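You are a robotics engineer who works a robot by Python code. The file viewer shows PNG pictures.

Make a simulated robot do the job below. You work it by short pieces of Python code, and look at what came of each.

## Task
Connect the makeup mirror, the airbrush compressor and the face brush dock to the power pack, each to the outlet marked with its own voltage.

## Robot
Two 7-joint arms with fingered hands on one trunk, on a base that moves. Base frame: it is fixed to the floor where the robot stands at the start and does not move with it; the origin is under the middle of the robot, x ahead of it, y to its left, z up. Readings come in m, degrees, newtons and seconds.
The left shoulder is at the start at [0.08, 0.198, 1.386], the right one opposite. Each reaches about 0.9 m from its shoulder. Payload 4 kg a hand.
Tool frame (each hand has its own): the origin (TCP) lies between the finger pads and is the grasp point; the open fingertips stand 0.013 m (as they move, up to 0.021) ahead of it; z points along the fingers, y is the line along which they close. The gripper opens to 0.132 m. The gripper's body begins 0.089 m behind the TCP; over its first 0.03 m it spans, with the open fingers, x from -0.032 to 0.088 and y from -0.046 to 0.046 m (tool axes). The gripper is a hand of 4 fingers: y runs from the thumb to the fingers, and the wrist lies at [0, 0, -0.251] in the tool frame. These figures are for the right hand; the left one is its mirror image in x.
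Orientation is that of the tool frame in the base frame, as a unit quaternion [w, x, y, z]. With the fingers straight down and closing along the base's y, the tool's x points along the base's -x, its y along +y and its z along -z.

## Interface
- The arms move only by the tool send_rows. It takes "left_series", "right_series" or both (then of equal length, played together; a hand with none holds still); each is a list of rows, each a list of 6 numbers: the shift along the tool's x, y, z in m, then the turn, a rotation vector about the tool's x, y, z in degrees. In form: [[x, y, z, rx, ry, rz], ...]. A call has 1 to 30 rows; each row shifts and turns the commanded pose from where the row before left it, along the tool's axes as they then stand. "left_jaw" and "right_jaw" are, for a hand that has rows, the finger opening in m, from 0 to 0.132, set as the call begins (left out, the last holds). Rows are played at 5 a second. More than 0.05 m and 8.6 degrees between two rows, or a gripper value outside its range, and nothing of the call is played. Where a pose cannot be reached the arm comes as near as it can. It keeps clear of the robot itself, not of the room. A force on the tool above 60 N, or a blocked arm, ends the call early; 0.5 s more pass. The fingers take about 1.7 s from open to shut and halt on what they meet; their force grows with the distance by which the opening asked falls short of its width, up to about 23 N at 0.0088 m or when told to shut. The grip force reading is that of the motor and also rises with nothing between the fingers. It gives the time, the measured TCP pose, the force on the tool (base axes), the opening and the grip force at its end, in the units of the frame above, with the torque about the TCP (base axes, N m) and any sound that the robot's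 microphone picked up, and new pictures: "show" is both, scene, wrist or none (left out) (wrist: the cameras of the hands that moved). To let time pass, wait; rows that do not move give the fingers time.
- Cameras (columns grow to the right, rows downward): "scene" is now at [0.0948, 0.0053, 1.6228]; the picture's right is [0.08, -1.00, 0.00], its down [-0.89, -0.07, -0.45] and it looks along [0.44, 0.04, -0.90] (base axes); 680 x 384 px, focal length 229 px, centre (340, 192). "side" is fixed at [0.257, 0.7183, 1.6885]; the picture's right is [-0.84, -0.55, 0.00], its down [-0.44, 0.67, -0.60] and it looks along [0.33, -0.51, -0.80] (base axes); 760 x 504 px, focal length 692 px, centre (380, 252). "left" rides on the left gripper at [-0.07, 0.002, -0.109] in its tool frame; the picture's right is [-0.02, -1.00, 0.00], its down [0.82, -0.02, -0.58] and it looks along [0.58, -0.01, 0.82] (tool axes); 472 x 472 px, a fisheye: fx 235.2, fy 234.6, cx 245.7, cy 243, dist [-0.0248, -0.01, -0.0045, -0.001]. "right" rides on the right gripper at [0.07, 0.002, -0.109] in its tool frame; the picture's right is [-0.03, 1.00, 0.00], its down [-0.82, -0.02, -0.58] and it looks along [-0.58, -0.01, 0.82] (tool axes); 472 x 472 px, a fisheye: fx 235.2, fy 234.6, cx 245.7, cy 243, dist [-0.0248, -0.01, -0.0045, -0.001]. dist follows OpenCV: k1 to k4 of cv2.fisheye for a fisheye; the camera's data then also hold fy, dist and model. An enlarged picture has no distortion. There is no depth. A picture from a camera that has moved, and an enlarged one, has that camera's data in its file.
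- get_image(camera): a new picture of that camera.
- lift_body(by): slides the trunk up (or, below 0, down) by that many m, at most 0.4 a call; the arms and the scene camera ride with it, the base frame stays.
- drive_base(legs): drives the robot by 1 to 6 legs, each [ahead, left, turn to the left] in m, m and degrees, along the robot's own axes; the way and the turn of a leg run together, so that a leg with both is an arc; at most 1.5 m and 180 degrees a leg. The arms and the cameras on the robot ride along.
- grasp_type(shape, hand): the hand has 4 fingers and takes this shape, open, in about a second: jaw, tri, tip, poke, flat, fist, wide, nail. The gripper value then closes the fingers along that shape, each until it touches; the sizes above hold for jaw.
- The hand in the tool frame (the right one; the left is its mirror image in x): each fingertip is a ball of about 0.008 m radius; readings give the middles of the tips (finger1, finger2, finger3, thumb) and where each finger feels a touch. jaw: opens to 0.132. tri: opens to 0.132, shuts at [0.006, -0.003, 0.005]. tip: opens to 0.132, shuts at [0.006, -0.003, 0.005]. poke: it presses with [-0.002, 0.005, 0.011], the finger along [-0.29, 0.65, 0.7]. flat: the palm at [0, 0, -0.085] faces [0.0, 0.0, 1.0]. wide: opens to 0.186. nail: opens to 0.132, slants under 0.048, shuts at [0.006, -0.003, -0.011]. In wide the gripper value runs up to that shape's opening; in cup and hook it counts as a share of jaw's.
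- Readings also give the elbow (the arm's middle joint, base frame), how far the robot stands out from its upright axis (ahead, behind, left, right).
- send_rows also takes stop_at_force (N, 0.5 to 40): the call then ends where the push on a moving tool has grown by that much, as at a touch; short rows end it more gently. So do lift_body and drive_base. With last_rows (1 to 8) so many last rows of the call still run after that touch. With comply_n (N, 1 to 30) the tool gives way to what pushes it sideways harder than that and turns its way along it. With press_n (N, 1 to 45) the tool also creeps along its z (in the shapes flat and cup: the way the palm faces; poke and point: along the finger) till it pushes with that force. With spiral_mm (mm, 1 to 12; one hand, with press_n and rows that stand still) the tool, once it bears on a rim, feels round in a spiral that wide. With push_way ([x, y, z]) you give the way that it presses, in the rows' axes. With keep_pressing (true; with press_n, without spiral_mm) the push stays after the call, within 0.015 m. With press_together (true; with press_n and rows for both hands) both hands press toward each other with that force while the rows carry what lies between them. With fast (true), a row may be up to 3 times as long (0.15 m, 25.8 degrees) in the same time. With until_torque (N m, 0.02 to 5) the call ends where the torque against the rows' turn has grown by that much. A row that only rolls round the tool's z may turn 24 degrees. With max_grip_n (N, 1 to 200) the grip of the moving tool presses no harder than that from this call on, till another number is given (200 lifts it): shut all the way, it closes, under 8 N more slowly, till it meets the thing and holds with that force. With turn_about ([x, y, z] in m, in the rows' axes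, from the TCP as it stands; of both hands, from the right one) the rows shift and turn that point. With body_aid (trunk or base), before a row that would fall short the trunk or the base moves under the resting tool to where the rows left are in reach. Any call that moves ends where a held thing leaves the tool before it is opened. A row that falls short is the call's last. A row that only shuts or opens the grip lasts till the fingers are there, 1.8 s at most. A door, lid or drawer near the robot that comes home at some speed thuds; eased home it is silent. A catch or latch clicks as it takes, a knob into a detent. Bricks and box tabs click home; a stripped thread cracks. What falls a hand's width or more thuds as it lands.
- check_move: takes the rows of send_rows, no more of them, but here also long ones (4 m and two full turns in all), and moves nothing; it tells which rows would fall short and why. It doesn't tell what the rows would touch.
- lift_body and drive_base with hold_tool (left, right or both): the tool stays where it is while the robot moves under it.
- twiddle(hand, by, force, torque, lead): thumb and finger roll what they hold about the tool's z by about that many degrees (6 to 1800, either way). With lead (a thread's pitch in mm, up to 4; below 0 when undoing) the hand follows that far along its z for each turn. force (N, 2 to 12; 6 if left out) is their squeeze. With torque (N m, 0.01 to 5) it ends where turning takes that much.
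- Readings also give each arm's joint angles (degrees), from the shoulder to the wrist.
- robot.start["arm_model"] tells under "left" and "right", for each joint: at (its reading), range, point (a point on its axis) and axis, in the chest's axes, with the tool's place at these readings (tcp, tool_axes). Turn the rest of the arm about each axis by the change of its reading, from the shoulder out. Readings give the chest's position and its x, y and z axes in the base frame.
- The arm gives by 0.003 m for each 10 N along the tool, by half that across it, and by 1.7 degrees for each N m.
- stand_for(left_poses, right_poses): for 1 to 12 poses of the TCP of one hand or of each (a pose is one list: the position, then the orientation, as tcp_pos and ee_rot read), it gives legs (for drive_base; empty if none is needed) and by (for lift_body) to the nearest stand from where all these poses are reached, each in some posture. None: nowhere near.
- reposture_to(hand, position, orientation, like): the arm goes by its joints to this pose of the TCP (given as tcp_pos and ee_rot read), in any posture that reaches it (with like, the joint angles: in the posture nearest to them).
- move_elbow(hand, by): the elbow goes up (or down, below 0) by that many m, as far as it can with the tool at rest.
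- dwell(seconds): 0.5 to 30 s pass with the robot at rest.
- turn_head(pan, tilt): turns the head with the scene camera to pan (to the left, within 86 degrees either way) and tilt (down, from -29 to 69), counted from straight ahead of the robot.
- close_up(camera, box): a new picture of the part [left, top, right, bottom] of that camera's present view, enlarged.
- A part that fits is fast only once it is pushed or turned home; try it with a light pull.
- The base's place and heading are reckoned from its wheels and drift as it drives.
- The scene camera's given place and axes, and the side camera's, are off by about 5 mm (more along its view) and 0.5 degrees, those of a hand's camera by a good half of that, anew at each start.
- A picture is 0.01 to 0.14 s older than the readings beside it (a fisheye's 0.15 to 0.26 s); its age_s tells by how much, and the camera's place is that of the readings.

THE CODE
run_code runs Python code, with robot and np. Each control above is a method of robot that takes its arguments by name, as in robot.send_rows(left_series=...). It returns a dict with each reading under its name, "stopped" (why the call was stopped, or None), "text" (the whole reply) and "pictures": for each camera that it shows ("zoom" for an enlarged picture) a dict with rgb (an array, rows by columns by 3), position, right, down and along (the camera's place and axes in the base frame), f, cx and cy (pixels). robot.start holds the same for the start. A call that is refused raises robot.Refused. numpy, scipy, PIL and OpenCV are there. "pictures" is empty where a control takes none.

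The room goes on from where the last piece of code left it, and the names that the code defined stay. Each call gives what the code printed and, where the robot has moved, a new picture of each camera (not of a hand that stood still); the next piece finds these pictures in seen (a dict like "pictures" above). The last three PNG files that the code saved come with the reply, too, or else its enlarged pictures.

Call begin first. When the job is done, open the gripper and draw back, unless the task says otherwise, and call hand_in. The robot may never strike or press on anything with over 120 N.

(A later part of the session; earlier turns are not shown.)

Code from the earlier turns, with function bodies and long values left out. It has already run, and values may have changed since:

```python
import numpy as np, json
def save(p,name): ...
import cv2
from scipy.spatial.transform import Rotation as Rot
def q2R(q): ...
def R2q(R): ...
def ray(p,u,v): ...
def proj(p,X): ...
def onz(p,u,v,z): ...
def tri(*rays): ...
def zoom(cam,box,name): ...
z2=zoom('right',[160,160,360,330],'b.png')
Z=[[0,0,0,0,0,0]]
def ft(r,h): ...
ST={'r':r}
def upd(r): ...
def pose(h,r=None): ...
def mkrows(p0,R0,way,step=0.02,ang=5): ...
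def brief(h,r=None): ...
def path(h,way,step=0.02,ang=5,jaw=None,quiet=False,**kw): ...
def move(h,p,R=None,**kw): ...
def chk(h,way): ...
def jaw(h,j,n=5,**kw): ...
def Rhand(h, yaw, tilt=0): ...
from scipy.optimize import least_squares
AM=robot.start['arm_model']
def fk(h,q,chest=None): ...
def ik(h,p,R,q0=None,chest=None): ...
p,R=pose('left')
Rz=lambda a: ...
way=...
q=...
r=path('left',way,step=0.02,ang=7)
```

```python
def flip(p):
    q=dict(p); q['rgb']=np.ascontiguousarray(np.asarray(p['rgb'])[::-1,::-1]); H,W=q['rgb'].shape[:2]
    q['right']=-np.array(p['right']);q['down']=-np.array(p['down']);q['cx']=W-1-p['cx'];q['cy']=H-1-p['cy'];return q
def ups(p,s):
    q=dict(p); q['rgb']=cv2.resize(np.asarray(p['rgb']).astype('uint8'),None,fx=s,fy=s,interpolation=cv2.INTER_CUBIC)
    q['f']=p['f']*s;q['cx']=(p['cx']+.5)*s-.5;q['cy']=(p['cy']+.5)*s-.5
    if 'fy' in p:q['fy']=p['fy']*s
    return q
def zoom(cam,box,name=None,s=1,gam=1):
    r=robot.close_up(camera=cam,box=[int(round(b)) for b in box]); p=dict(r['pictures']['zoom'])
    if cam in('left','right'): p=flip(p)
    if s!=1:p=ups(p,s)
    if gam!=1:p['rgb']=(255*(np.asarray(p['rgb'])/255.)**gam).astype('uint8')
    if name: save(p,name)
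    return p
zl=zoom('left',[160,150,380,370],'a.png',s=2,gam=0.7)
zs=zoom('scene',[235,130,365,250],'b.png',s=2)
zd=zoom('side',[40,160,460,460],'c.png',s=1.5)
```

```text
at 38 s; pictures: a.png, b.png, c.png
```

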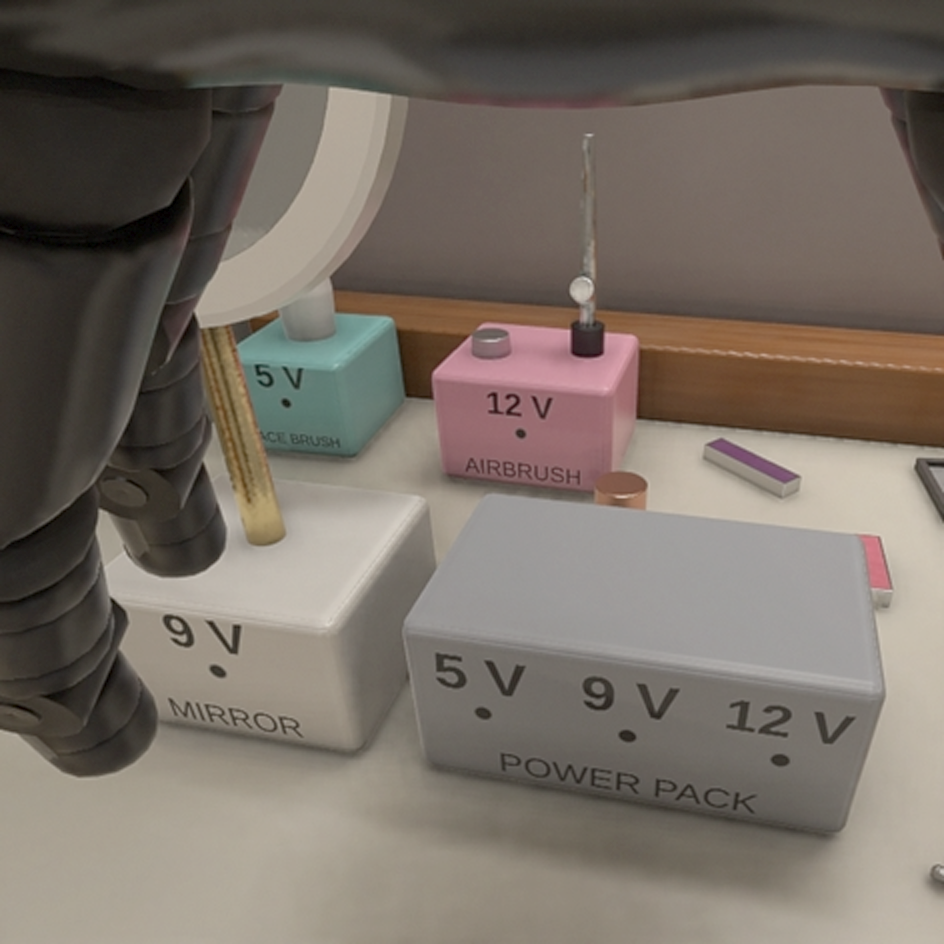

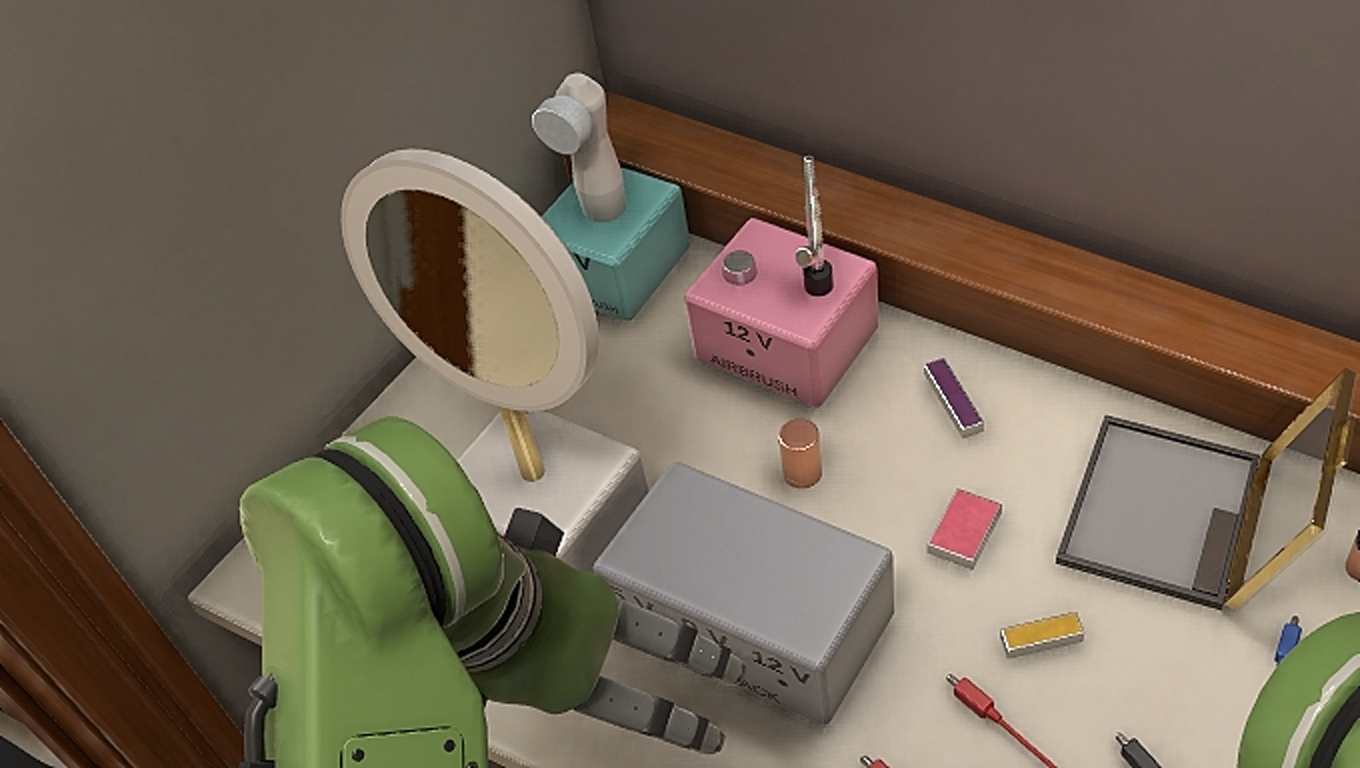

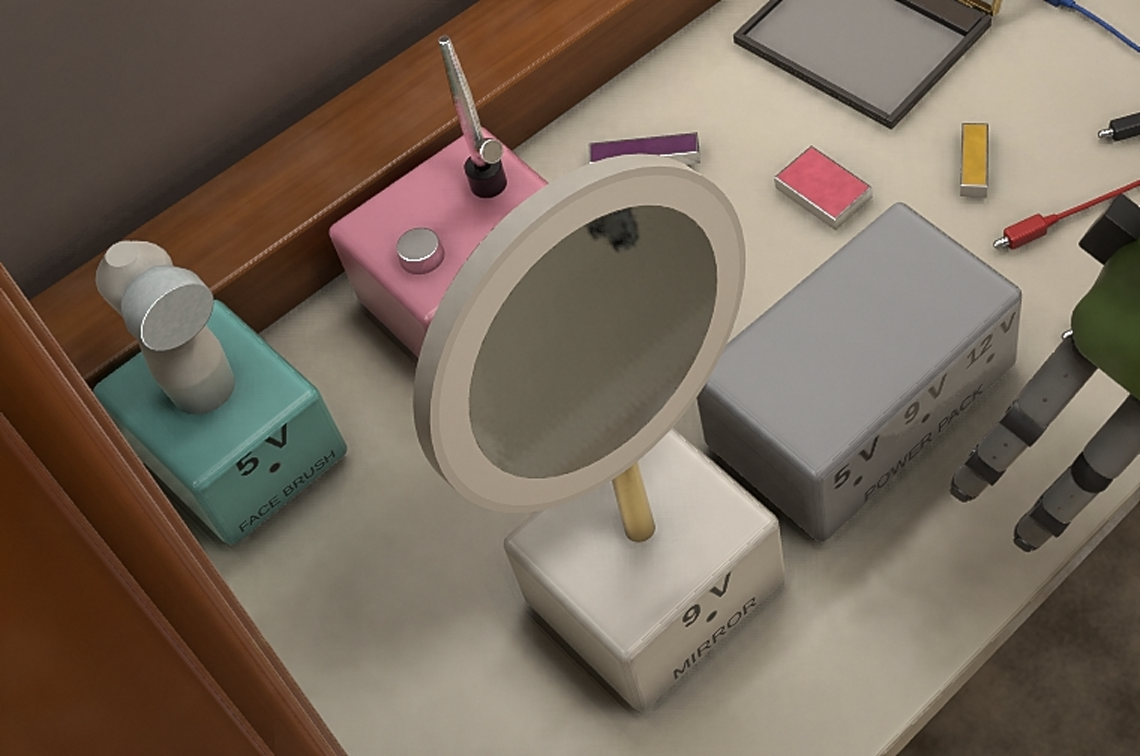

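```python
P={'P5':[(zl,483,713),(zd,858,481)],'P9':[(zl,627,736),(zd,925,418)],'P12':[(zl,780,760),(zd,991,358),(zs,783,683)],
'M':[(zl,218,671),(zd,712,616)],'B':[(zl,286,403),(zd,274,467)],'A':[(zl,520,434),(zs,750,352)],
'packTFL':[(zl,405,627),(zd,819,474),(zs,595,568)],'packTFR':[(zl,884,692),(zd,1020,293),(zs,823,668)],'packTBL':[(zl,487,494),(zs,676,463)],'packTBR':[(zl,860,535),(zd,901,203),(zs,892,552)],
'mirTFR':[(zl,327,628),(zd,778,522)],'mirTBR':[(zl,428,498),(zd,676,428),(zs,639,451)],'mirpost':[(zl,265,535),(zd,640,531),(zs,532,472)],
'brTFR':[(zl,344,364),(zd,317,390),(zs,615,259)],'brTBR':[(zl,393,317),(zd,217,299),(zs,681,184)],
'airTFL':[(zl,434,376),(zs,687,296)],'airTFR':[(zl,611,387),(zs,816,343)],'airTBL':[(zl,481,324),(zs,752,219),(zd,331,230)],'airTBR':[(zl,638,336),(zs,877,264)],
'airtip':[(zl,588,134),(zs,809,158),(zd,444,39)],'copper':[(zl,621,484),(zs,799,434)],'brushhead':[(zs,554,129),(zd,177,315)],'brushtop':[(zs,577,80),(zd,121,256)],
'mirC':[(zs,461,287),(zd,593,342)]}
G={}
for k,v in P.items():
    G[k],e=tri(*[ray(*a) for a in v]); print(k,G[k],np.round(e,4))
for n,(u,v) in dict(mirTFL=(627,655),mirTBL=(505,546),brTFL=(197,488),brTBL=(95,388),brTFR=(317,390),mirTFR=(778,522)).items(): print(n,onz(zd,u,v,0.865))
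z2f=z2
cab={'blue':[(111,372),(111,340),(112,280),(110,220),(111,188),(125,171),(150,163),(185,162),(207,175),(216,200),(212,232),(200,275),(191,325),(185,350),(184,380)],
'black':[(284,295),(250,275),(205,250),(150,218),(110,193),(75,177),(50,150),(43,122),(55,97),(85,81),(120,82),(155,100),(198,137),(240,170),(300,212),(341,237)],
'red':[(404,301),(370,287),(315,271),(275,246),(230,232),(195,217),(175,197),(171,172),(182,148),(210,131),(240,125),(270,135),(300,156),(335,168),(370,191),(430,219)]}
for k,v in cab.items():
    X=np.array([onz(z2,u,w,0.802) for u,w in v]); 
    if k=='red': X=np.vstack([X,[0.4935,0.1715,0.802]])
    print(k,np.linalg.norm(np.diff(X,axis=0),axis=1).sum()); print(X[:,:2].round(3).tolist())
```

```text
P5 [0.5286 0.3412 0.8499] [0.001 0.001]
P9 [0.519  0.2887 0.8504] [0.0017 0.0017]
P12 [0.5149 0.2313 0.8433] [0.0047 0.0036 0.0036]
M [0.5487 0.4469 0.8487] [0.0003 0.0003]
B [0.8023 0.5077 0.8487] [0.0004 0.0004]
A [0.782  0.3499 0.836 ] [0.0046 0.0046]
packTFL [0.5408 0.3634 0.881 ] [0.0055 0.0024 0.0056]
packTFR [0.5147 0.2026 0.8758] [0.0038 0.0037 0.0031]
packTBL [0.6453 0.3504 0.8708] [0.0043 0.0043]
packTBR [0.606  0.1863 0.8774] [0.005  0.0036 0.0032]
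mirTFR [0.5408 0.3963 0.8783] [0.0008 0.0008]
mirTBR [0.6313 0.3751 0.8772] [0.0037 0.0101 0.0109]
mirpost [0.6026 0.4373 0.8765] [0.0044 0.0035 0.0065]
brTFR [0.8076 0.4642 0.8726] [0.003  0.0044 0.0057]
brTBR [0.8999 0.4507 0.8724] [0.0066 0.0049 0.0085]
airTFL [0.7953 0.4024 0.8688] [0.0056 0.0056]
airTFR [0.7743 0.2926 0.8712] [0.0046 0.0046]
airTBL [0.8759 0.3816 0.8757] [0.0074 0.0077 0.0031]
airTBR [0.8631 0.2734 0.872 ] [0.0055 0.0055]
airtip [0.8204 0.306  1.0012] [0.0059 0.0056 0.002 ]
copper [0.7153 0.2873 0.838 ] [0.0035 0.0035]
brushhead [0.832  0.5007 0.9703] [0.004 0.004]
brushtop [0.8694 0.4959 0.9869] [0.004 0.004]
mirC [0.6026 0.4363 1.0527] [0.0035 0.0035]
mirTFL [0.5663 0.4921 0.865 ]
mirTBL [0.6572 0.4795 0.865 ]
brTFL [0.8172 0.5431 0.865 ]
brTBL [0.9115 0.5298 0.865 ]
brTFR [0.8075 0.4635 0.865 ]
mirTFR [0.5461 0.3904 0.865 ]
blue 0.5857698448657179
[[0.673, -0.166], [0.623, -0.16], [0.541, -0.148], [0.473, -0.142], [0.442, -0.137], [0.426, -0.124], [0.42, -0.103], [0.42, -0.075], [0.432, -0.058], [0.455, -0.051], [0.488, -0.055], [0.537, -0.066], [0.603, -0.076], [0.64, -0.084], [0.689, -0.087]]
black 0.5758409823431534
[[0.564, 0.014], [0.538, -0.02], [0.508, -0.061], [0.472, -0.107], [0.447, -0.138], [0.431, -0.164], [0.407, -0.18], [0.384, -0.18], [0.365, -0.168], [0.354, -0.144], [0.355, -0.119], [0.369, -0.095], [0.399, -0.065], [0.428, -0.032], [0.469, 0.02], [0.496, 0.058]]
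red 0.5770867971837571
[[0.574, 0.131], [0.555, 0.094], [0.534, 0.04], [0.505, 0.001], [0.488, -0.039], [0.472, -0.069], [0.452, -0.085], [0.428, -0.087], [0.407, -0.077], [0.394, -0.055], [0.39, -0.033], [0.398, -0.01], [0.417, 0.015], [0.428, 0.044], [0.45, 0.075], [0.479, 0.132], [0.494, 0.172]]
at 38 s; pictures: none, as the robot has not moved
```

```python
# fit mirror's outer front rim
obs=[(zd,[(660,167),(715,190),(744,250),(735,330),(690,410),(620,470),(530,506),(470,485),(435,430),(440,350),(490,262),(570,195)]),
     (zs,[(405,164),(470,187),(540,245),(583,320),(582,375),(530,409),(470,395),(400,340),(355,275),(346,215),(365,178)])]
def mres(x):
    c=x[:3];n=Rot.from_euler('zy',[0,0]).apply([1,0,0]); n=np.array([-np.cos(x[3])*np.cos(x[4]),-np.sin(x[3])*np.cos(x[4]),np.sin(x[4])])
    out=[]
    for p,l in obs:
        for u,v in l:
            o,d=ray(p,u,v); X=o+d*((c-o)@n)/(d@n); out.append(np.linalg.norm(X-c)-x[5])
    return out
s=least_squares(mres,[0.6,0.436,1.05,-0.16,0.3,0.09]); print(s.x,np.degrees(s.x[3:5]),np.abs(s.fun).max())
MIR=s.x
za=zoom('side',[390,150,640,400],'a.png',s=1.5)
zb=zoom('side',[600,0,760,200],'b.png',s=1.5)
zc=zoom('left',[60,110,170,220],'c.png',s=1.5,gam=0.7)
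pl,Rl=pose('left')
for zz in (0,-0.05,-0.089,-0.138,-0.18,-0.251): print(zz,proj(za,pl+Rl@[0,0,zz]).round(), proj(za,pl+Rl@[0.07,0,zz]).round(), proj(za,pl+Rl@[-0.07,0,zz]).round())
```

```text
[ 0.6005  0.4324  1.0502 -0.2006  0.1726  0.0836] [-11.4927   9.8903] 0.006867208503648553
0 [378. 495.] [240. 385.] [517. 604.]
-0.05 [427. 449.] [282. 334.] [574. 565.]
-0.089 [470. 411.] [318. 291.] [623. 531.]
-0.138 [529. 357.] [368. 230.] [692. 484.]
-0.18 [586. 305.] [416. 172.] [758. 440.]
-0.251 [697. 204.] [509.  58.] [886. 352.]
at 38 s; pictures: a.png, b.png, c.png
```

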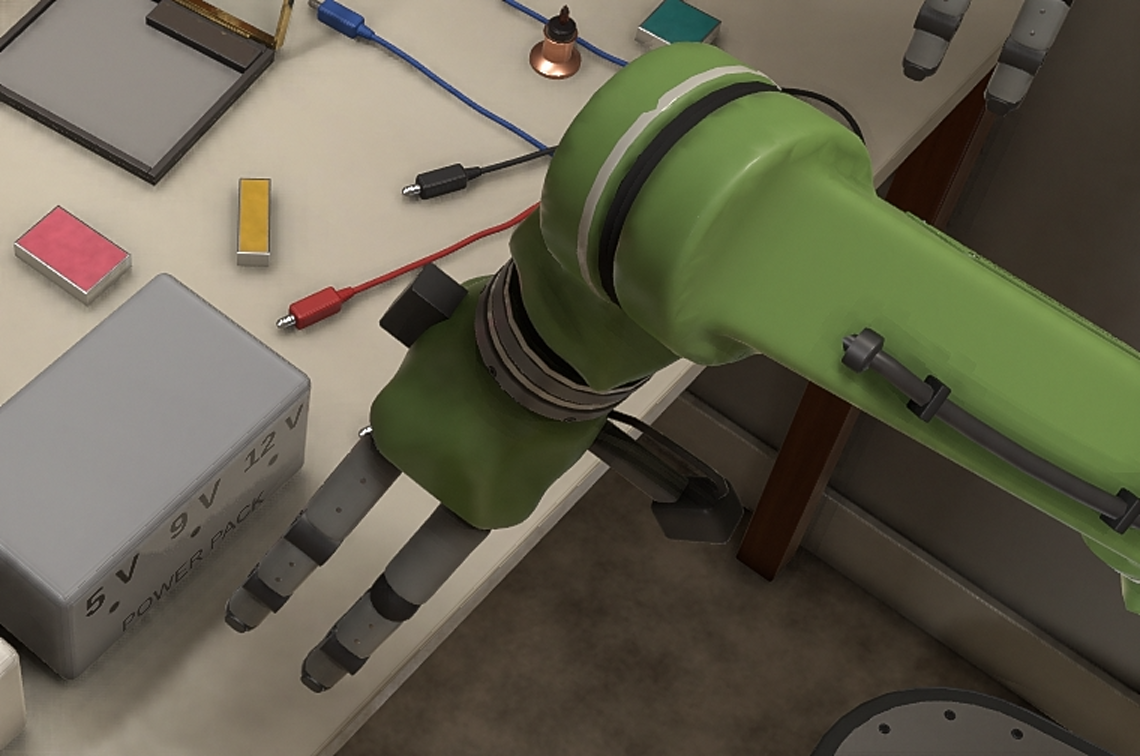

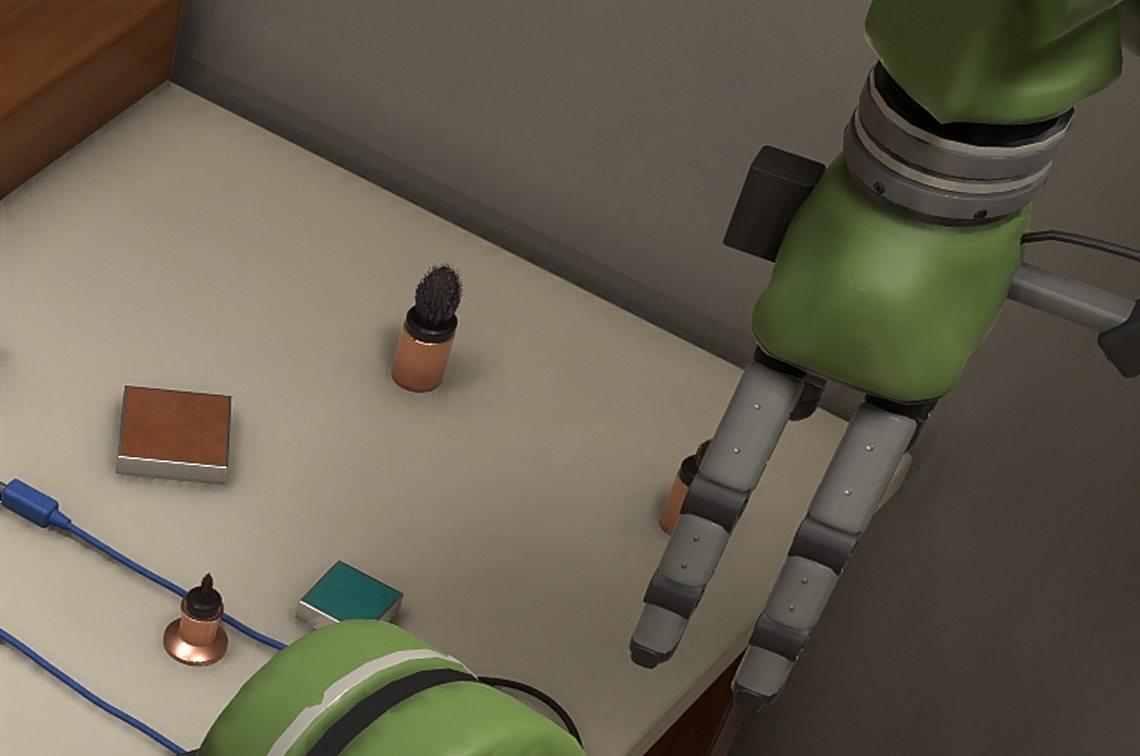

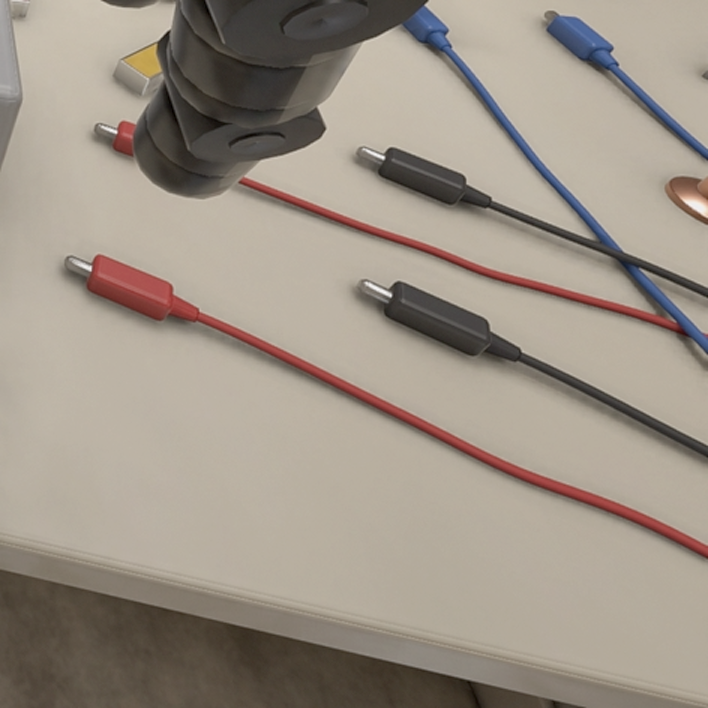

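```python
za=zoom('right',[190,190,270,270],'a.png',s=2,gam=1.0)
zb=zoom('side',[460,180,530,240],'b.png',s=1)
zc=zoom('side',[410,230,460,270],'c.png',s=1)
for z in (za,zc): print({a:b for a,b in z.items() if a!='rgb'})
```

```text
{'position': array([ 0.2422, -0.0611,  1.1465]), 'right': array([-0.0247, -0.9997,  0.0011]), 'down': array([-0.8159,  0.0195, -0.5778]), 'along': array([ 0.5776, -0.0152, -0.8162]), 'f': 2673.0, 'cx': 282.29999999999995, 'cy': 315.1, 'age_s': 0.162}
{'position': array([0.257 , 0.7183, 1.6885]), 'right': array([-0.8376, -0.5463,  0.    ]), 'down': array([-0.4354,  0.6677, -0.6039]), 'along': array([ 0.3299, -0.5058, -0.7971]), 'f': 8723.8, 'cx': -313.0, 'cy': 277.2, 'age_s': 0.018}
at 38 s; pictures: a.png, b.png, c.png
```

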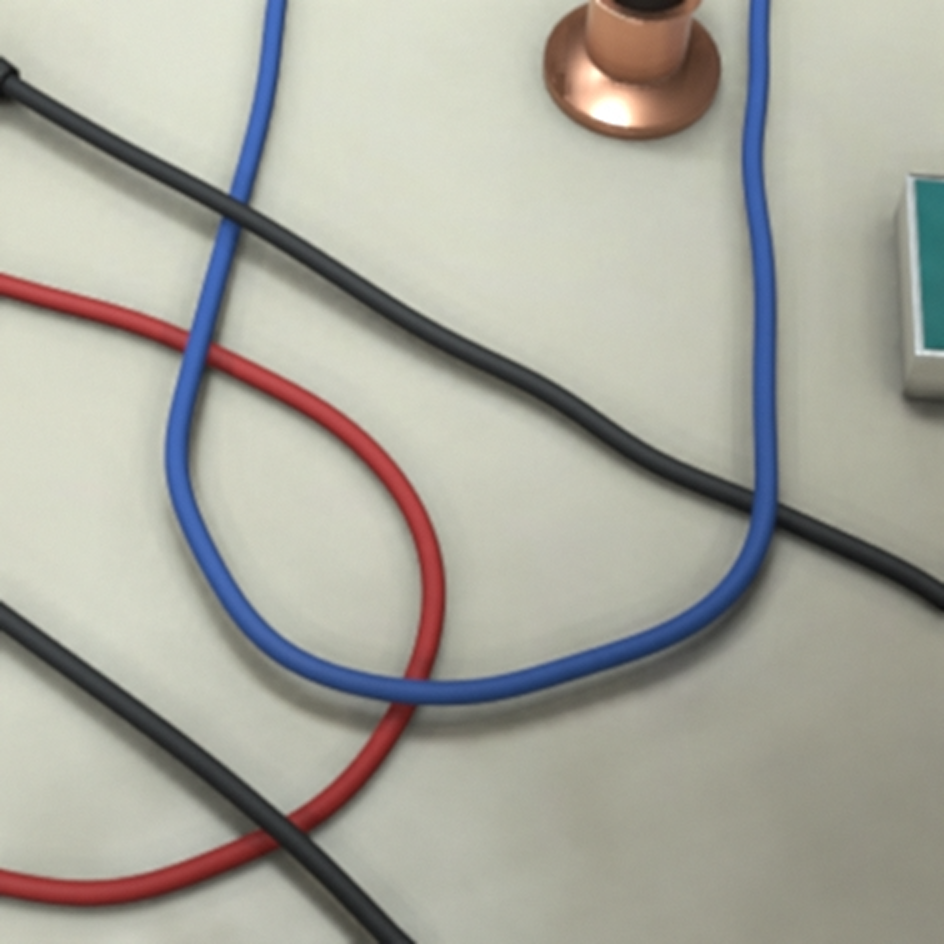

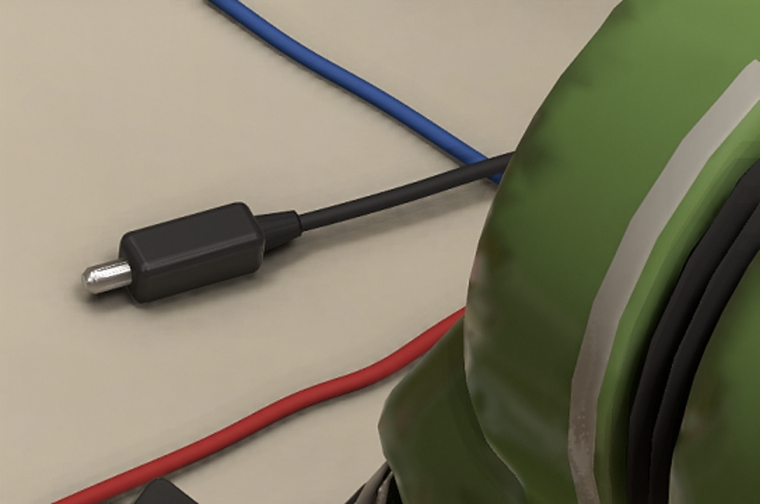

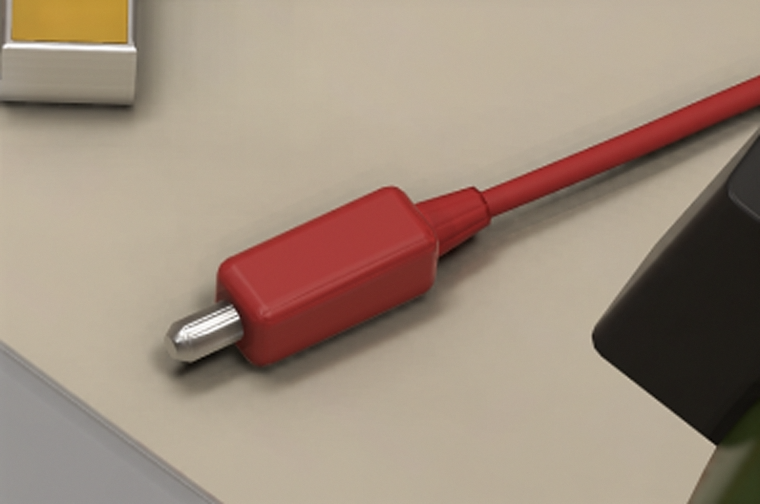

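```python
TA=np.radians(-11.3); U=np.array([np.cos(TA),np.sin(TA),0]); V=np.array([-np.sin(TA),np.cos(TA),0]); W=np.array([0,0,1.])
def uv(u,v,z): return U*u+V*v+W*z
def touv(p): return np.array([p@U,p@V,p[2]])
def Rh(h,yaw,roll=0,tilt=0):
    # roll>0 : wrist goes to the right of the plug's heading
    return Rz(yaw)@Rot.from_euler('x',roll,degrees=True).as_matrix()@Rhand(h,0,tilt)
mc=MIR[:3]; mn=np.array([-np.cos(MIR[3])*np.cos(MIR[4]),-np.sin(MIR[3])*np.cos(MIR[4]),np.sin(MIR[4])])
def dmir(X):
    d=X-(mc-0.008*mn); a=d@mn; r=np.linalg.norm(d-a*mn); return np.hypot(max(abs(a)-0.009,0),max(r-0.087,0))
def armclear(h,q,chest=None):
    p,R,pts=fk(h,q,chest); out={}
    seg=lambda a,b:[a+(b-a)*t for t in np.linspace(0,1,15)]
    out['fore']=min(dmir(x) for x in seg(pts[4],pts[5]))-0.055
    out['wrist']=dmir(pts[5])-0.07
    out['hand']=min(dmir(x) for x in seg(p-0.09*R[:,2],pts[5]))-0.05
    s=1 if h=='right' else -1
    out['cam']=dmir(p+R@[0.075*s,0,-0.11])-0.025
    out['blk']=dmir(p+R@[-0.05*s,0,-0.14])-0.022
    out['elbz']=pts[3][2]
    return {k:round(float(v),3) for k,v in out.items()}
def sockpose(S,back,roll,yaw=-9.5):
    d=Rz(yaw)@[1,0,0]; R=Rh('right',yaw,roll); return S-d*back-R[:,2]*0.005,R
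G['A'][2]=0.848;G['P12'][2]=0.849
keys={'blu2':(np.array([0.623,-0.159,0.812]),Rh('right',-6)),'blu2up':(np.array([0.55,-0.13,1.03]),Rh('right',-6)),
'blk2':(np.array([0.47,0.024,0.812]),Rh('right',55)),'red2':(np.array([0.483,0.13,0.812]),Rh('right',68)),
'trail':(uv(0.45,0.05,0.812),Rh('right',-100)),
'P12':sockpose(G['P12'],0.05,0),'P5':sockpose(G['P5'],0.05,0),'M':sockpose(G['M'],0.033,20),'A':sockpose(G['A'],0.033,35),'A0':sockpose(G['A'],0.06,35),'B':sockpose(G['B'],0.033,60),'B0':sockpose(G['B'],0.065,60)}
for (bu,bv,hd,zc) in [(0.05,0.25,19,1.30),(0.08,0.22,19,1.28),(0.1,0.2,25,1.25)]:
    c=uv(bu,bv,zc); chest=(c,Rz(hd)); print('---',bu,bv,hd,zc,c)
    for k,(p,R) in keys.items():
        q,e=ik('right',p,R,q0=[-10,-10,50,70,110,140,30],chest=chest); print(k,q.round(0),round(e,1),armclear('right',q,chest))
```

```text
--- 0.05 0.25 19 1.3 [0.098  0.2354 1.3   ]
blu2 [ 50.   2.  39.  61. 134. 129.  18.] 0.0 {'fore': 0.369, 'wrist': 0.433, 'hand': 0.453, 'cam': 0.486, 'blk': 0.499, 'elbz': 1.031}
blu2up [ 52. -32.  94.  64. 107. 163. -11.] 31.0 {'fore': 0.372, 'wrist': 0.433, 'hand': 0.426, 'cam': 0.457, 'blk': 0.46, 'elbz': 1.11}
blk2 [ 31. -47.  54.  98. 132. 132. -25.] 0.0 {'fore': 0.288, 'wrist': 0.273, 'hand': 0.292, 'cam': 0.405, 'blk': 0.285, 'elbz': 1.022}
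red2 [  6. -43.  53.  96. 131. 133. -14.] 0.0 {'fore': 0.184, 'wrist': 0.169, 'hand': 0.189, 'cam': 0.308, 'blk': 0.183, 'elbz': 1.018}
trail [ 47. -32.  32. 111. 124. 143. 106.] 0.0 {'fore': 0.348, 'wrist': 0.338, 'hand': 0.358, 'cam': 0.328, 'blk': 0.444, 'elbz': 0.99}
P12 [-17. -30.  45. 102. 111. 158.  66.] 0.0 {'fore': 0.111, 'wrist': 0.096, 'hand': 0.108, 'cam': 0.194, 'blk': 0.118, 'elbz': 1.001}
P5 [-30. -12.  40.  88. 112. 157.  80.] 0.0 {'fore': 0.057, 'wrist': 0.042, 'hand': 0.049, 'cam': 0.149, 'blk': 0.032, 'elbz': 1.004}
M [-29.  -6.  35.  83. 151. 118. 110.] 0.0 {'fore': 0.033, 'wrist': 0.018, 'hand': 0.021, 'cam': 0.121, 'blk': 0.0, 'elbz': 1.005}
A [ -1.  38. -12.  82. 163. 113.  86.] 33.3 {'fore': 0.075, 'wrist': 0.08, 'hand': 0.093, 'cam': 0.061, 'blk': 0.173, 'elbz': 1.032}
A0 [ -2.  34. -12.  88. 163. 115.  87.] 29.0 {'fore': 0.068, 'wrist': 0.063, 'hand': 0.073, 'cam': 0.044, 'blk': 0.151, 'elbz': 1.018}
B [-21.  37. -12.  77. 163.  71. 132.] 104.4 {'fore': -0.055, 'wrist': -0.053, 'hand': -0.033, 'cam': 0.03, 'blk': 0.094, 'elbz': 1.029}
B0 [-23.  33. -12.  83. 163.  73. 132.] 98.5 {'fore': -0.055, 'wrist': -0.07, 'hand': -0.05, 'cam': 0.027, 'blk': 0.068, 'elbz': 1.015}
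--- 0.08 0.22 19 1.28 [0.1216 0.2001 1.28  ]
blu2 [ 48.  -8.  47.  68. 128. 137.  15.] 0.0 {'fore': 0.38, 'wrist': 0.433, 'hand': 0.453, 'cam': 0.486, 'blk': 0.499, 'elbz': 1.006}
blu2up [ 49. -47.  94.  84. 107. 163.  -8.] 46.3 {'fore': 0.378, 'wrist': 0.423, 'hand': 0.421, 'cam': 0.453, 'blk': 0.452, 'elbz': 1.078}
blk2 [ 23. -53.  54. 105. 129. 135. -20.] 0.0 {'fore': 0.288, 'wrist': 0.273, 'hand': 0.292, 'cam': 0.405, 'blk': 0.285, 'elbz': 1.011}
red2 [ -3. -46.  55. 100. 127. 138.  -8.] 0.0 {'fore': 0.184, 'wrist': 0.169, 'hand': 0.189, 'cam': 0.308, 'blk': 0.183, 'elbz': 1.003}
trail [ 41. -37.  30. 121. 118. 150. 106.] 0.0 {'fore': 0.352, 'wrist': 0.338, 'hand': 0.358, 'cam': 0.328, 'blk': 0.444, 'elbz': 0.975}
P12 [-25. -33.  54.  97. 107. 163.  71.] 0.0 {'fore': 0.111, 'wrist': 0.096, 'hand': 0.108, 'cam': 0.194, 'blk': 0.118, 'elbz': 0.995}
P5 [-36. -11.  44.  84. 107. 163.  81.] 0.0 {'fore': 0.057, 'wrist': 0.042, 'hand': 0.049, 'cam': 0.149, 'blk': 0.032, 'elbz': 0.996}
M [-35.  -2.  35.  82. 148. 120. 115.] 0.0 {'fore': 0.033, 'wrist': 0.018, 'hand': 0.021, 'cam': 0.121, 'blk': 0.0, 'elbz': 0.991}
A [ -5.  36. -12.  87. 163. 115.  91.] 26.5 {'fore': 0.087, 'wrist': 0.085, 'hand': 0.097, 'cam': 0.065, 'blk': 0.176, 'elbz': 1.007}
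A0 [ -6.  32. -12.  93. 163. 116.  92.] 22.7 {'fore': 0.077, 'wrist': 0.068, 'hand': 0.077, 'cam': 0.048, 'blk': 0.153, 'elbz': 0.993}
B [-24.  37. -12.  79. 163.  71. 135.] 95.7 {'fore': -0.055, 'wrist': -0.047, 'hand': -0.027, 'cam': 0.031, 'blk': 0.099, 'elbz': 1.009}
B0 [-26.  33. -12.  84. 163.  72. 136.] 89.8 {'fore': -0.055, 'wrist': -0.07, 'hand': -0.05, 'cam': 0.027, 'blk': 0.072, 'elbz': 0.996}
--- 0.1 0.2 25 1.25 [0.1373 0.1765 1.25  ]
blu2 [ 55. -18.  58.  72. 122. 146.   8.] 0.0 {'fore': 0.378, 'wrist': 0.433, 'hand': 0.453, 'cam': 0.486, 'blk': 0.499, 'elbz': 0.984}
blu2up [ 57. -58.  94. 100. 107. 163.  -9.] 61.2 {'fore': 0.369, 'wrist': 0.41, 'hand': 0.415, 'cam': 0.448, 'blk': 0.443, 'elbz': 1.046}
blk2 [ 27. -61.  57. 113. 126. 140. -21.] 0.0 {'fore': 0.288, 'wrist': 0.273, 'hand': 0.292, 'cam': 0.405, 'blk': 0.285, 'elbz': 0.999}
red2 [ -3. -54.  60. 105. 123. 144.  -8.] 0.0 {'fore': 0.184, 'wrist': 0.169, 'hand': 0.189, 'cam': 0.308, 'blk': 0.183, 'elbz': 0.988}
trail [ 49. -42.  29. 130. 107. 163.  93.] 0.0 {'fore': 0.352, 'wrist': 0.338, 'hand': 0.358, 'cam': 0.328, 'blk': 0.444, 'elbz': 0.953}
P12 [-25. -45.  70.  93. 107. 163.  77.] 0.0 {'fore': 0.111, 'wrist': 0.096, 'hand': 0.108, 'cam': 0.194, 'blk': 0.118, 'elbz': 0.995}
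P5 [-35. -21.  64.  74. 107. 163.  86.] 0.0 {'fore': 0.057, 'wrist': 0.042, 'hand': 0.049, 'cam': 0.149, 'blk': 0.032, 'elbz': 0.996}
M [-33.  -3.  37.  87. 142. 128. 115.] 0.0 {'fore': 0.033, 'wrist': 0.018, 'hand': 0.021, 'cam': 0.121, 'blk': 0.0, 'elbz': 0.963}
A [  0.  33. -12.  97. 163. 121.  91.] 15.0 {'fore': 0.102, 'wrist': 0.097, 'hand': 0.107, 'cam': 0.072, 'blk': 0.184, 'elbz': 0.965}
A0 [ -1.  29. -12. 102. 163. 121.  92.] 11.8 {'fore': 0.091, 'wrist': 0.08, 'hand': 0.085, 'cam': 0.055, 'blk': 0.16, 'elbz': 0.953}
B [-19.  35. -12.  88. 163.  80. 132.] 85.3 {'fore': -0.041, 'wrist': -0.031, 'hand': -0.011, 'cam': 0.028, 'blk': 0.11, 'elbz': 0.972}
B0 [-21.  31. -12.  93. 163.  80. 133.] 79.4 {'fore': -0.053, 'wrist': -0.056, 'hand': -0.036, 'cam': 0.022, 'blk': 0.083, 'elbz': 0.961}
at 38 s; pictures: none, as the robot has not moved
```

```python
def conv(h,R): return R if h=='right' else R@np.diag([-1.,-1,1])
for h,q0,cands in [('right',[-10,-10,50,70,-110,-140,-30],[(0.05,0.25,19,1.33),(0.08,0.22,19,1.33),(0.1,0.25,10,1.33)]),('left',[10,-10,50,70,110,140,20],[(0.10,0.0,-11,1.33),(0.14,0.0,-11,1.33),(0.14,0.03,-30,1.33)])]:
  for (bu,bv,hd,zc) in cands:
    c=uv(bu,bv,zc); chest=(c,Rz(hd)); print('---',h,bu,bv,hd,zc,c)
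    for k,(p,R) in keys.items():
        q,e=ik(h,p,conv(h,R),q0=q0,chest=chest); print(k,q.round(0),round(e,1),list(armclear(h,q,chest).values()))
```

```text
--- right 0.05 0.25 19 1.33 [0.098  0.2354 1.33  ]
blu2 [  50.   -1.   48.   48.   39. -117.  -76.] 0.0 [0.367, 0.433, 0.453, 0.486, 0.499, 1.073]
blu2up [  52.  -30.   94.   58.   73. -163.  -44.] 14.7 [0.378, 0.444, 0.429, 0.46, 0.465, 1.143]
blk2 [  31.  -47.   54.   92.   42. -122. -115.] 0.0 [0.288, 0.273, 0.292, 0.405, 0.285, 1.054]
red2 [   6.  -46.   56.   88.   42. -122. -103.] 0.0 [0.184, 0.169, 0.189, 0.308, 0.183, 1.054]
trail [  47.  -57.   71.   79.   37. -114.   19.] 0.0 [0.348, 0.338, 0.358, 0.328, 0.444, 1.084]
P12 [ -17.  -53.   80.   71.   42. -122.   -3.] 0.0 [0.111, 0.096, 0.108, 0.194, 0.118, 1.096]
P5 [ -30.  -32.   79.   51.   42. -121.   10.] 0.0 [0.057, 0.042, 0.049, 0.149, 0.032, 1.1]
M [ -29.  -17.   58.   60.   42. -101.   -1.] 0.0 [0.033, 0.018, 0.021, 0.121, 0.0, 1.066]
A [ -13.   52.  -25.    3. -163.  -64. -171.] 212.0 [0.124, 0.141, 0.14, 0.155, 0.188, 1.093]
A0 [ -14.   50.  -25.    3. -163.  -68. -171.] 212.0 [0.138, 0.157, 0.145, 0.165, 0.188, 1.085]
B [ -24.   61.  -25.    3. -163.  -48. -171.] 139.5 [0.027, 0.031, 0.046, 0.105, 0.108, 1.135]
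B0 [ -26.   60.  -25.    3. -163.  -52. -171.] 135.0 [0.045, 0.048, 0.059, 0.117, 0.104, 1.127]
--- right 0.08 0.22 19 1.33 [0.1216 0.2001 1.33  ]
blu2 [  48.  -12.   54.   54.   40. -119.  -72.] 0.0 [0.376, 0.433, 0.453, 0.486, 0.499, 1.065]
blu2up [  49.  -43.   94.   73.   73. -163.  -41.] 21.0 [0.385, 0.44, 0.427, 0.458, 0.462, 1.129]
blk2 [  23.  -53.   53.   97.   41. -120. -108.] 0.0 [0.288, 0.273, 0.292, 0.405, 0.285, 1.06]
red2 [  -3.  -49.   57.   90.   41. -121.  -94.] 0.0 [0.184, 0.169, 0.189, 0.308, 0.183, 1.058]
trail [  41.  -63.   68.   87.   36. -112.   24.] 0.0 [0.353, 0.338, 0.358, 0.328, 0.444, 1.091]
P12 [ -25.  -53.   81.   69.   42. -121.    6.] 0.0 [0.111, 0.096, 0.108, 0.194, 0.118, 1.098]
P5 [ -36.  -28.   78.   47.   41. -120.   16.] 0.0 [0.057, 0.042, 0.049, 0.149, 0.032, 1.102]
M [ -35.  -14.   56.   58.   40. -100.    4.] 0.0 [0.033, 0.018, 0.021, 0.121, 0.0, 1.068]
A [ -17.   52.  -25.    3. -163.  -62. -171.] 205.2 [0.13, 0.145, 0.145, 0.156, 0.195, 1.094]
A0 [ -18.   50.  -25.    3. -163.  -66. -171.] 205.4 [0.143, 0.16, 0.148, 0.166, 0.194, 1.086]
B [ -27.   62.  -25.    3. -163.  -46. -171.] 130.5 [0.026, 0.028, 0.043, 0.097, 0.111, 1.139]
B0 [ -29.   60.  -25.    3. -163.  -49. -171.] 125.8 [0.041, 0.043, 0.054, 0.109, 0.106, 1.131]
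--- right 0.1 0.25 10 1.33 [0.147  0.2256 1.33  ]
blu2 [  39.  -11.   53.   54.   40. -119.  -73.] 0.0 [0.374, 0.433, 0.453, 0.486, 0.499, 1.066]
blu2up [  41.  -42.   94.   72.   73. -163.  -42.] 20.6 [0.383, 0.44, 0.427, 0.459, 0.462, 1.13]
blk2 [  16.  -52.   53.   97.   41. -120. -110.] 0.0 [0.288, 0.273, 0.292, 0.405, 0.285, 1.06]
red2 [  21.   22.  -25.    3. -163. -163. -171.] 376.9 [0.374, 0.447, 0.308, 0.365, 0.383, 1.005]
trail [  34.  -63.   68.   86.   37. -112.   23.] 0.0 [0.352, 0.338, 0.358, 0.328, 0.444, 1.09]
P12 [ -33.  -53.   81.   70.   42. -121.    5.] 0.0 [0.111, 0.096, 0.108, 0.194, 0.118, 1.098]
P5 [ -44.  -29.   79.   48.   41. -121.   15.] 0.0 [0.057, 0.042, 0.049, 0.149, 0.032, 1.102]
M [ -43.  -15.   57.   59.   40. -100.    4.] 0.0 [0.033, 0.018, 0.021, 0.121, 0.0, 1.067]
A [ -25.   52.  -25.    3. -163.  -63. -171.] 206.4 [0.13, 0.146, 0.145, 0.157, 0.195, 1.093]
A0 [ -27.   50.  -25.    3. -163.  -67. -171.] 206.6 [0.142, 0.161, 0.149, 0.167, 0.194, 1.085]
B [ -36.   62.  -25.    3. -163.  -47. -171.] 131.6 [0.026, 0.029, 0.044, 0.099, 0.112, 1.137]
B0 [ -38.   60.  -25.    3. -163.  -50. -171.] 127.0 [0.041, 0.044, 0.056, 0.111, 0.106, 1.13]
--- left 0.1 0.0 -11 1.33 [ 0.0981 -0.0196  1.33  ]
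blu2 [-27.  24.  20.  49. 142. 114.  84.] 0.0 [0.344, 0.434, 0.453, 0.486, 0.499, 1.082]
blu2up [-30.  -5.  85.  37. 107. 163.  51.] 0.0 [0.361, 0.453, 0.431, 0.464, 0.47, 1.171]
blk2 [-17. -23.  30. 100. 130. 135. 123.] 0.0 [0.283, 0.273, 0.292, 0.405, 0.285, 1.013]
red2 [  5. -27.  30. 103. 130. 134. 114.] 0.0 [0.184, 0.169, 0.189, 0.308, 0.183, 1.015]
trail [-29. -30.  48.  84. 135. 128. -16.] 0.0 [0.326, 0.338, 0.358, 0.328, 0.444, 1.035]
P12 [ 29. -38.  50.  98. 126. 140.   9.] 0.0 [0.111, 0.096, 0.108, 0.194, 0.118, 1.041]
P5 [ 47. -28.  53.  83. 127. 138.  -8.] 0.0 [0.057, 0.042, 0.048, 0.149, 0.032, 1.046]
M [ 47. -18.  44.  81. 129. 113.   5.] 0.0 [0.033, 0.018, 0.021, 0.121, 0.0, 1.035]
A [ 17.  22.  23.  47. 115. 100.  45.] 0.0 [0.091, 0.112, 0.117, 0.082, 0.192, 1.082]
A0 [ 18.  14.  28.  53. 114. 103.  42.] 0.0 [0.085, 0.092, 0.094, 0.064, 0.167, 1.067]
B [26. 46. -3. 25. 94. 70. 79.] 0.0 [0.029, 0.084, 0.103, 0.07, 0.184, 1.119]
B0 [27. 29. 11. 37. 97. 73. 68.] 0.0 [0.026, 0.054, 0.073, 0.046, 0.153, 1.079]
--- left 0.14 0.0 -11 1.33 [ 0.1373 -0.0274  1.33  ]
blu2 [-29.  14.  26.  57. 139. 120.  83.] 0.0 [0.337, 0.434, 0.453, 0.486, 0.499, 1.061]
blu2up [-32. -17.  94.  41. 107. 163.  54.] 2.3 [0.352, 0.452, 0.431, 0.463, 0.469, 1.167]
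blk2 [-19. -30.  29. 107. 130. 134. 126.] 0.0 [0.281, 0.273, 0.292, 0.405, 0.285, 1.016]
red2 [  6. -34.  29. 110. 132. 132. 115.] 0.0 [0.184, 0.169, 0.189, 0.308, 0.183, 1.021]
trail [-33. -36.  47.  91. 135. 127. -12.] 0.0 [0.314, 0.338, 0.358, 0.328, 0.444, 1.036]
P12 [ 34. -45.  48. 104. 127. 138.   5.] 0.0 [0.111, 0.096, 0.108, 0.194, 0.118, 1.045]
P5 [ 52. -34.  55.  87. 127. 138. -13.] 0.0 [0.057, 0.042, 0.048, 0.149, 0.032, 1.046]
M [ 52. -24.  45.  86. 131. 112.   1.] 0.0 [0.033, 0.018, 0.021, 0.121, 0.0, 1.033]
A [ 18.  11.  30.  55. 114. 103.  41.] 0.0 [0.093, 0.112, 0.117, 0.082, 0.192, 1.062]
A0 [ 19.   4.  33.  61. 114. 105.  38.] 0.0 [0.087, 0.092, 0.094, 0.064, 0.167, 1.051]
B [28. 26. 13. 39. 98. 73. 67.] 0.0 [0.038, 0.084, 0.103, 0.07, 0.184, 1.073]
B0 [ 29.  17.  19.  47. 100.  73.  62.] 0.0 [0.031, 0.054, 0.073, 0.046, 0.153, 1.054]
--- left 0.14 0.03 -30 1.33 [0.1432 0.002  1.33  ]
blu2 [-13.   1.  31.  70. 135. 127.  82.] 0.0 [0.329, 0.434, 0.453, 0.486, 0.499, 1.038]
blu2up [-18. -36.  94.  65. 107. 163.  58.] 18.2 [0.33, 0.438, 0.427, 0.458, 0.462, 1.135]
blk2 [ -4. -40.  27. 116. 133. 129. 133.] 0.0 [0.275, 0.273, 0.292, 0.405, 0.285, 1.03]
red2 [ 29. -45.  28. 118. 135. 126. 114.] 0.0 [0.184, 0.169, 0.189, 0.308, 0.183, 1.04]
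trail [-21. -44.  43. 102. 136. 126.  -3.] 0.0 [0.291, 0.338, 0.358, 0.328, 0.444, 1.042]
P12 [ 64. -52.  46. 112. 130. 134.  -4.] 0.0 [0.111, 0.096, 0.108, 0.194, 0.118, 1.057]
P5 [ 82. -40.  56.  91. 128. 137. -23.] 0.0 [0.057, 0.042, 0.048, 0.149, 0.032, 1.05]
M [ 81. -29.  45.  92. 135. 110.  -7.] 0.0 [0.033, 0.018, 0.021, 0.121, 0.0, 1.032]
A [ 41.  -3.  36.  66. 114. 105.  35.] 0.0 [0.1, 0.112, 0.117, 0.082, 0.192, 1.042]
A0 [ 42.  -8.  38.  71. 114. 105.  33.] 0.0 [0.092, 0.092, 0.094, 0.064, 0.167, 1.036]
B [ 51.  11.  22.  51. 101.  72.  59.] 0.0 [0.05, 0.084, 0.103, 0.07, 0.184, 1.043]
B0 [ 53.   3.  26.  57. 103.  71.  56.] 0.0 [0.04, 0.054, 0.073, 0.046, 0.153, 1.033]
at 38 s; pictures: none, as the robot has not moved
```

```python
pr,Rr=pose('right')
wr=[(np.array([0.35,-0.24,1.04]),Rz(-30)@Rr)]
chk('right',wr)
wl=[(np.array([0.41,0.16,1.0]),Rhand('left',0,0))]
chk('left',wl)
path('right',wr,jaw=0.02); path('left',wl,jaw=0.04)
print(ST['r']['stands out'])
```

```text
right hand would fall short: row 1 (row 1: the arm would meet the robot's body; short by 0.015 m and 3.0 degrees; no clear posture reaches the last pose from here; it does with the base -0.071 m ahead and 0.071 to the left; it does with the tool turned by [4.0, -14.0, 0.0] degrees about the base axes; with body_aid the robot looks for a place from which the rows are in reach)
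right fingertips at the last pose, as now bent (base frame): [[0.37, -0.167, 1.035], [0.401, -0.185, 1.035], [0.327, -0.313, 1.035], [0.296, -0.295, 1.035]]
every row is in reach
left fingertips at the last pose, as now bent (base frame): [[0.394, 0.086, 0.996], [0.43, 0.086, 0.996], [0.429, 0.234, 0.995], [0.393, 0.234, 0.996]]
right p [ 0.3464 -0.2248  1.0402] x [-0.888  0.461  0.004] z [-0.004  0.001 -1.   ] F [0.0, -0.4, -1.1] op 0.0191 gf 0.0 stop None
   j [5.9, -57.0, 89.4, 84.9, 107.8, 161.8, 39.3] elb [0.0584, -0.1943, 1.1873] chest [0.0016, -0.0001, 1.3961]
   >> right hand out of reach, approached as far as the arm can: row 10 (row 10: the arm would meet the robot's body; short by 0.016 m and 3.0 degrees)
left p [0.4118 0.1598 1.0013] x [1.    0.008 0.   ] z [-0.     0.002 -1.   ] F [0.3, 0.7, -0.3] op 0.0375 gf 0.1 stop None
   j [-6.7, -29.0, 64.0, 82.5, 108.0, 161.5, 25.1] elb [0.1226, 0.192, 1.1458] chest [0.0009, 0.0002, 1.4081]
[0.47, 0.275, 0.275, 0.289]
at 43 s; pictures: scene, right, left, side
```

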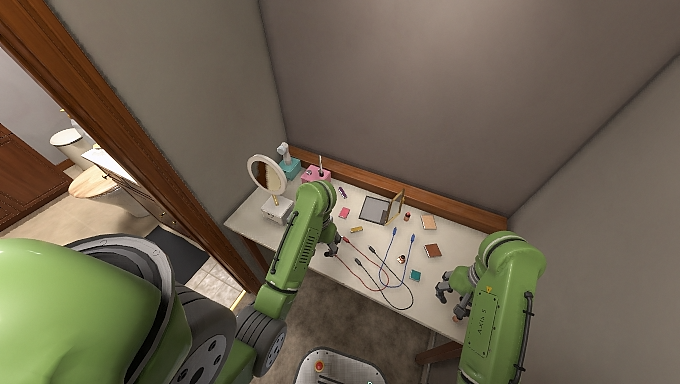

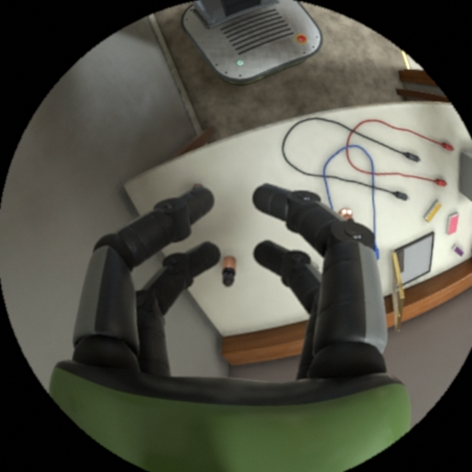

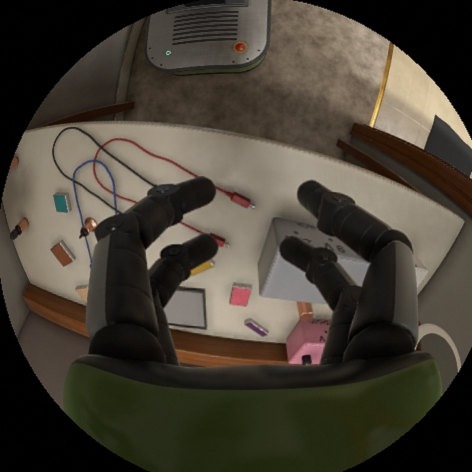

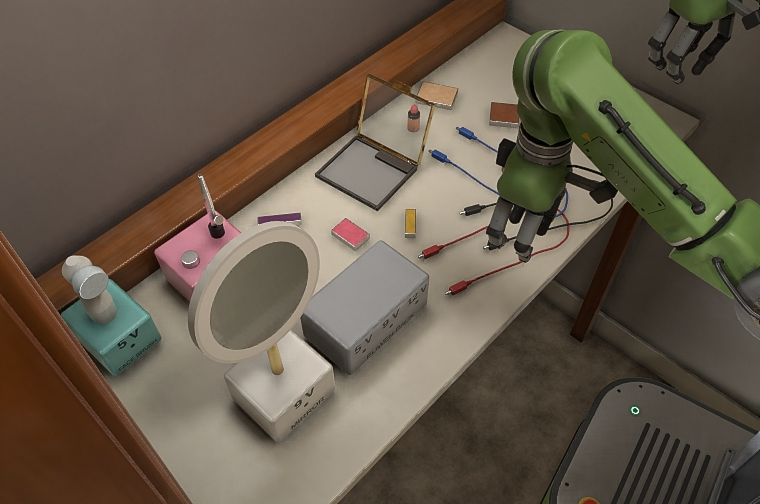

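```python
r=upd(robot.drive_base(legs=[[0.115,0.01,0],[0,0,-12]]))
print(r['text'])
r=upd(robot.turn_head(pan=12,tilt=58))
```

```text
clock: 45.4
left_tcp_pos: [0.5509, 0.0791, 0.9999]
left_ee_rot: [0.001, 0.995, -0.102, -0.001]
left_wrist_force: [-0.1, -0.6, -0.6]
left_moment: [0.02, -0.02, 0.01]
left_opening: 0.0407
left_grip_force: 0.0
left_shape: jaw
left_fingertips: [[-0.0182, 0.0277, 0.004], [0.0173, 0.0273, 0.0052], [0.018, -0.0282, 0.0048], [-0.018, -0.0282, 0.0057]]
left_joint angles: [-6.6, -28.9, 63.9, 82.5, 108.2, 161.4, 25.1]
left_elbow: [0.2767, 0.175, 1.145]
right_tcp_pos: [0.4061, -0.2824, 1.0384]
right_ee_rot: [-0.002, 0.337, 0.941, 0.001]
right_wrist_force: [-0.5, 0.4, -0.1]
right_moment: [-0.01, 0.02, -0.01]
right_opening: 0.0191
right_grip_force: 0.0
right_shape: jaw
right_fingertips: [[0.0184, 0.0181, 0.0045], [-0.0181, 0.0179, 0.0044], [-0.0184, -0.0182, 0.0049], [0.0183, -0.0182, 0.0055]]
right_joint angles: [5.9, -55.1, 85.8, 86.4, 109.0, 160.6, 40.5]
right_elbow: [0.1333, -0.1913, 1.1849]
trunk travel left (down, up): [-0.817, 0.023]
robot x, y, heading: [0.1159, 0.01, -12.2]
stands out: [0.471, 0.275, 0.275, 0.289]
chest position: [0.1165, 0.009, 1.4065]
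chest axes: [[0.9779, -0.2091, -0.002], [0.2091, 0.9779, 0.0003], [0.0019, -0.0007, 1.0]]
head pan, tilt: [14.9, 50.0]
at 47 s; pictures: scene, right, left, side
```

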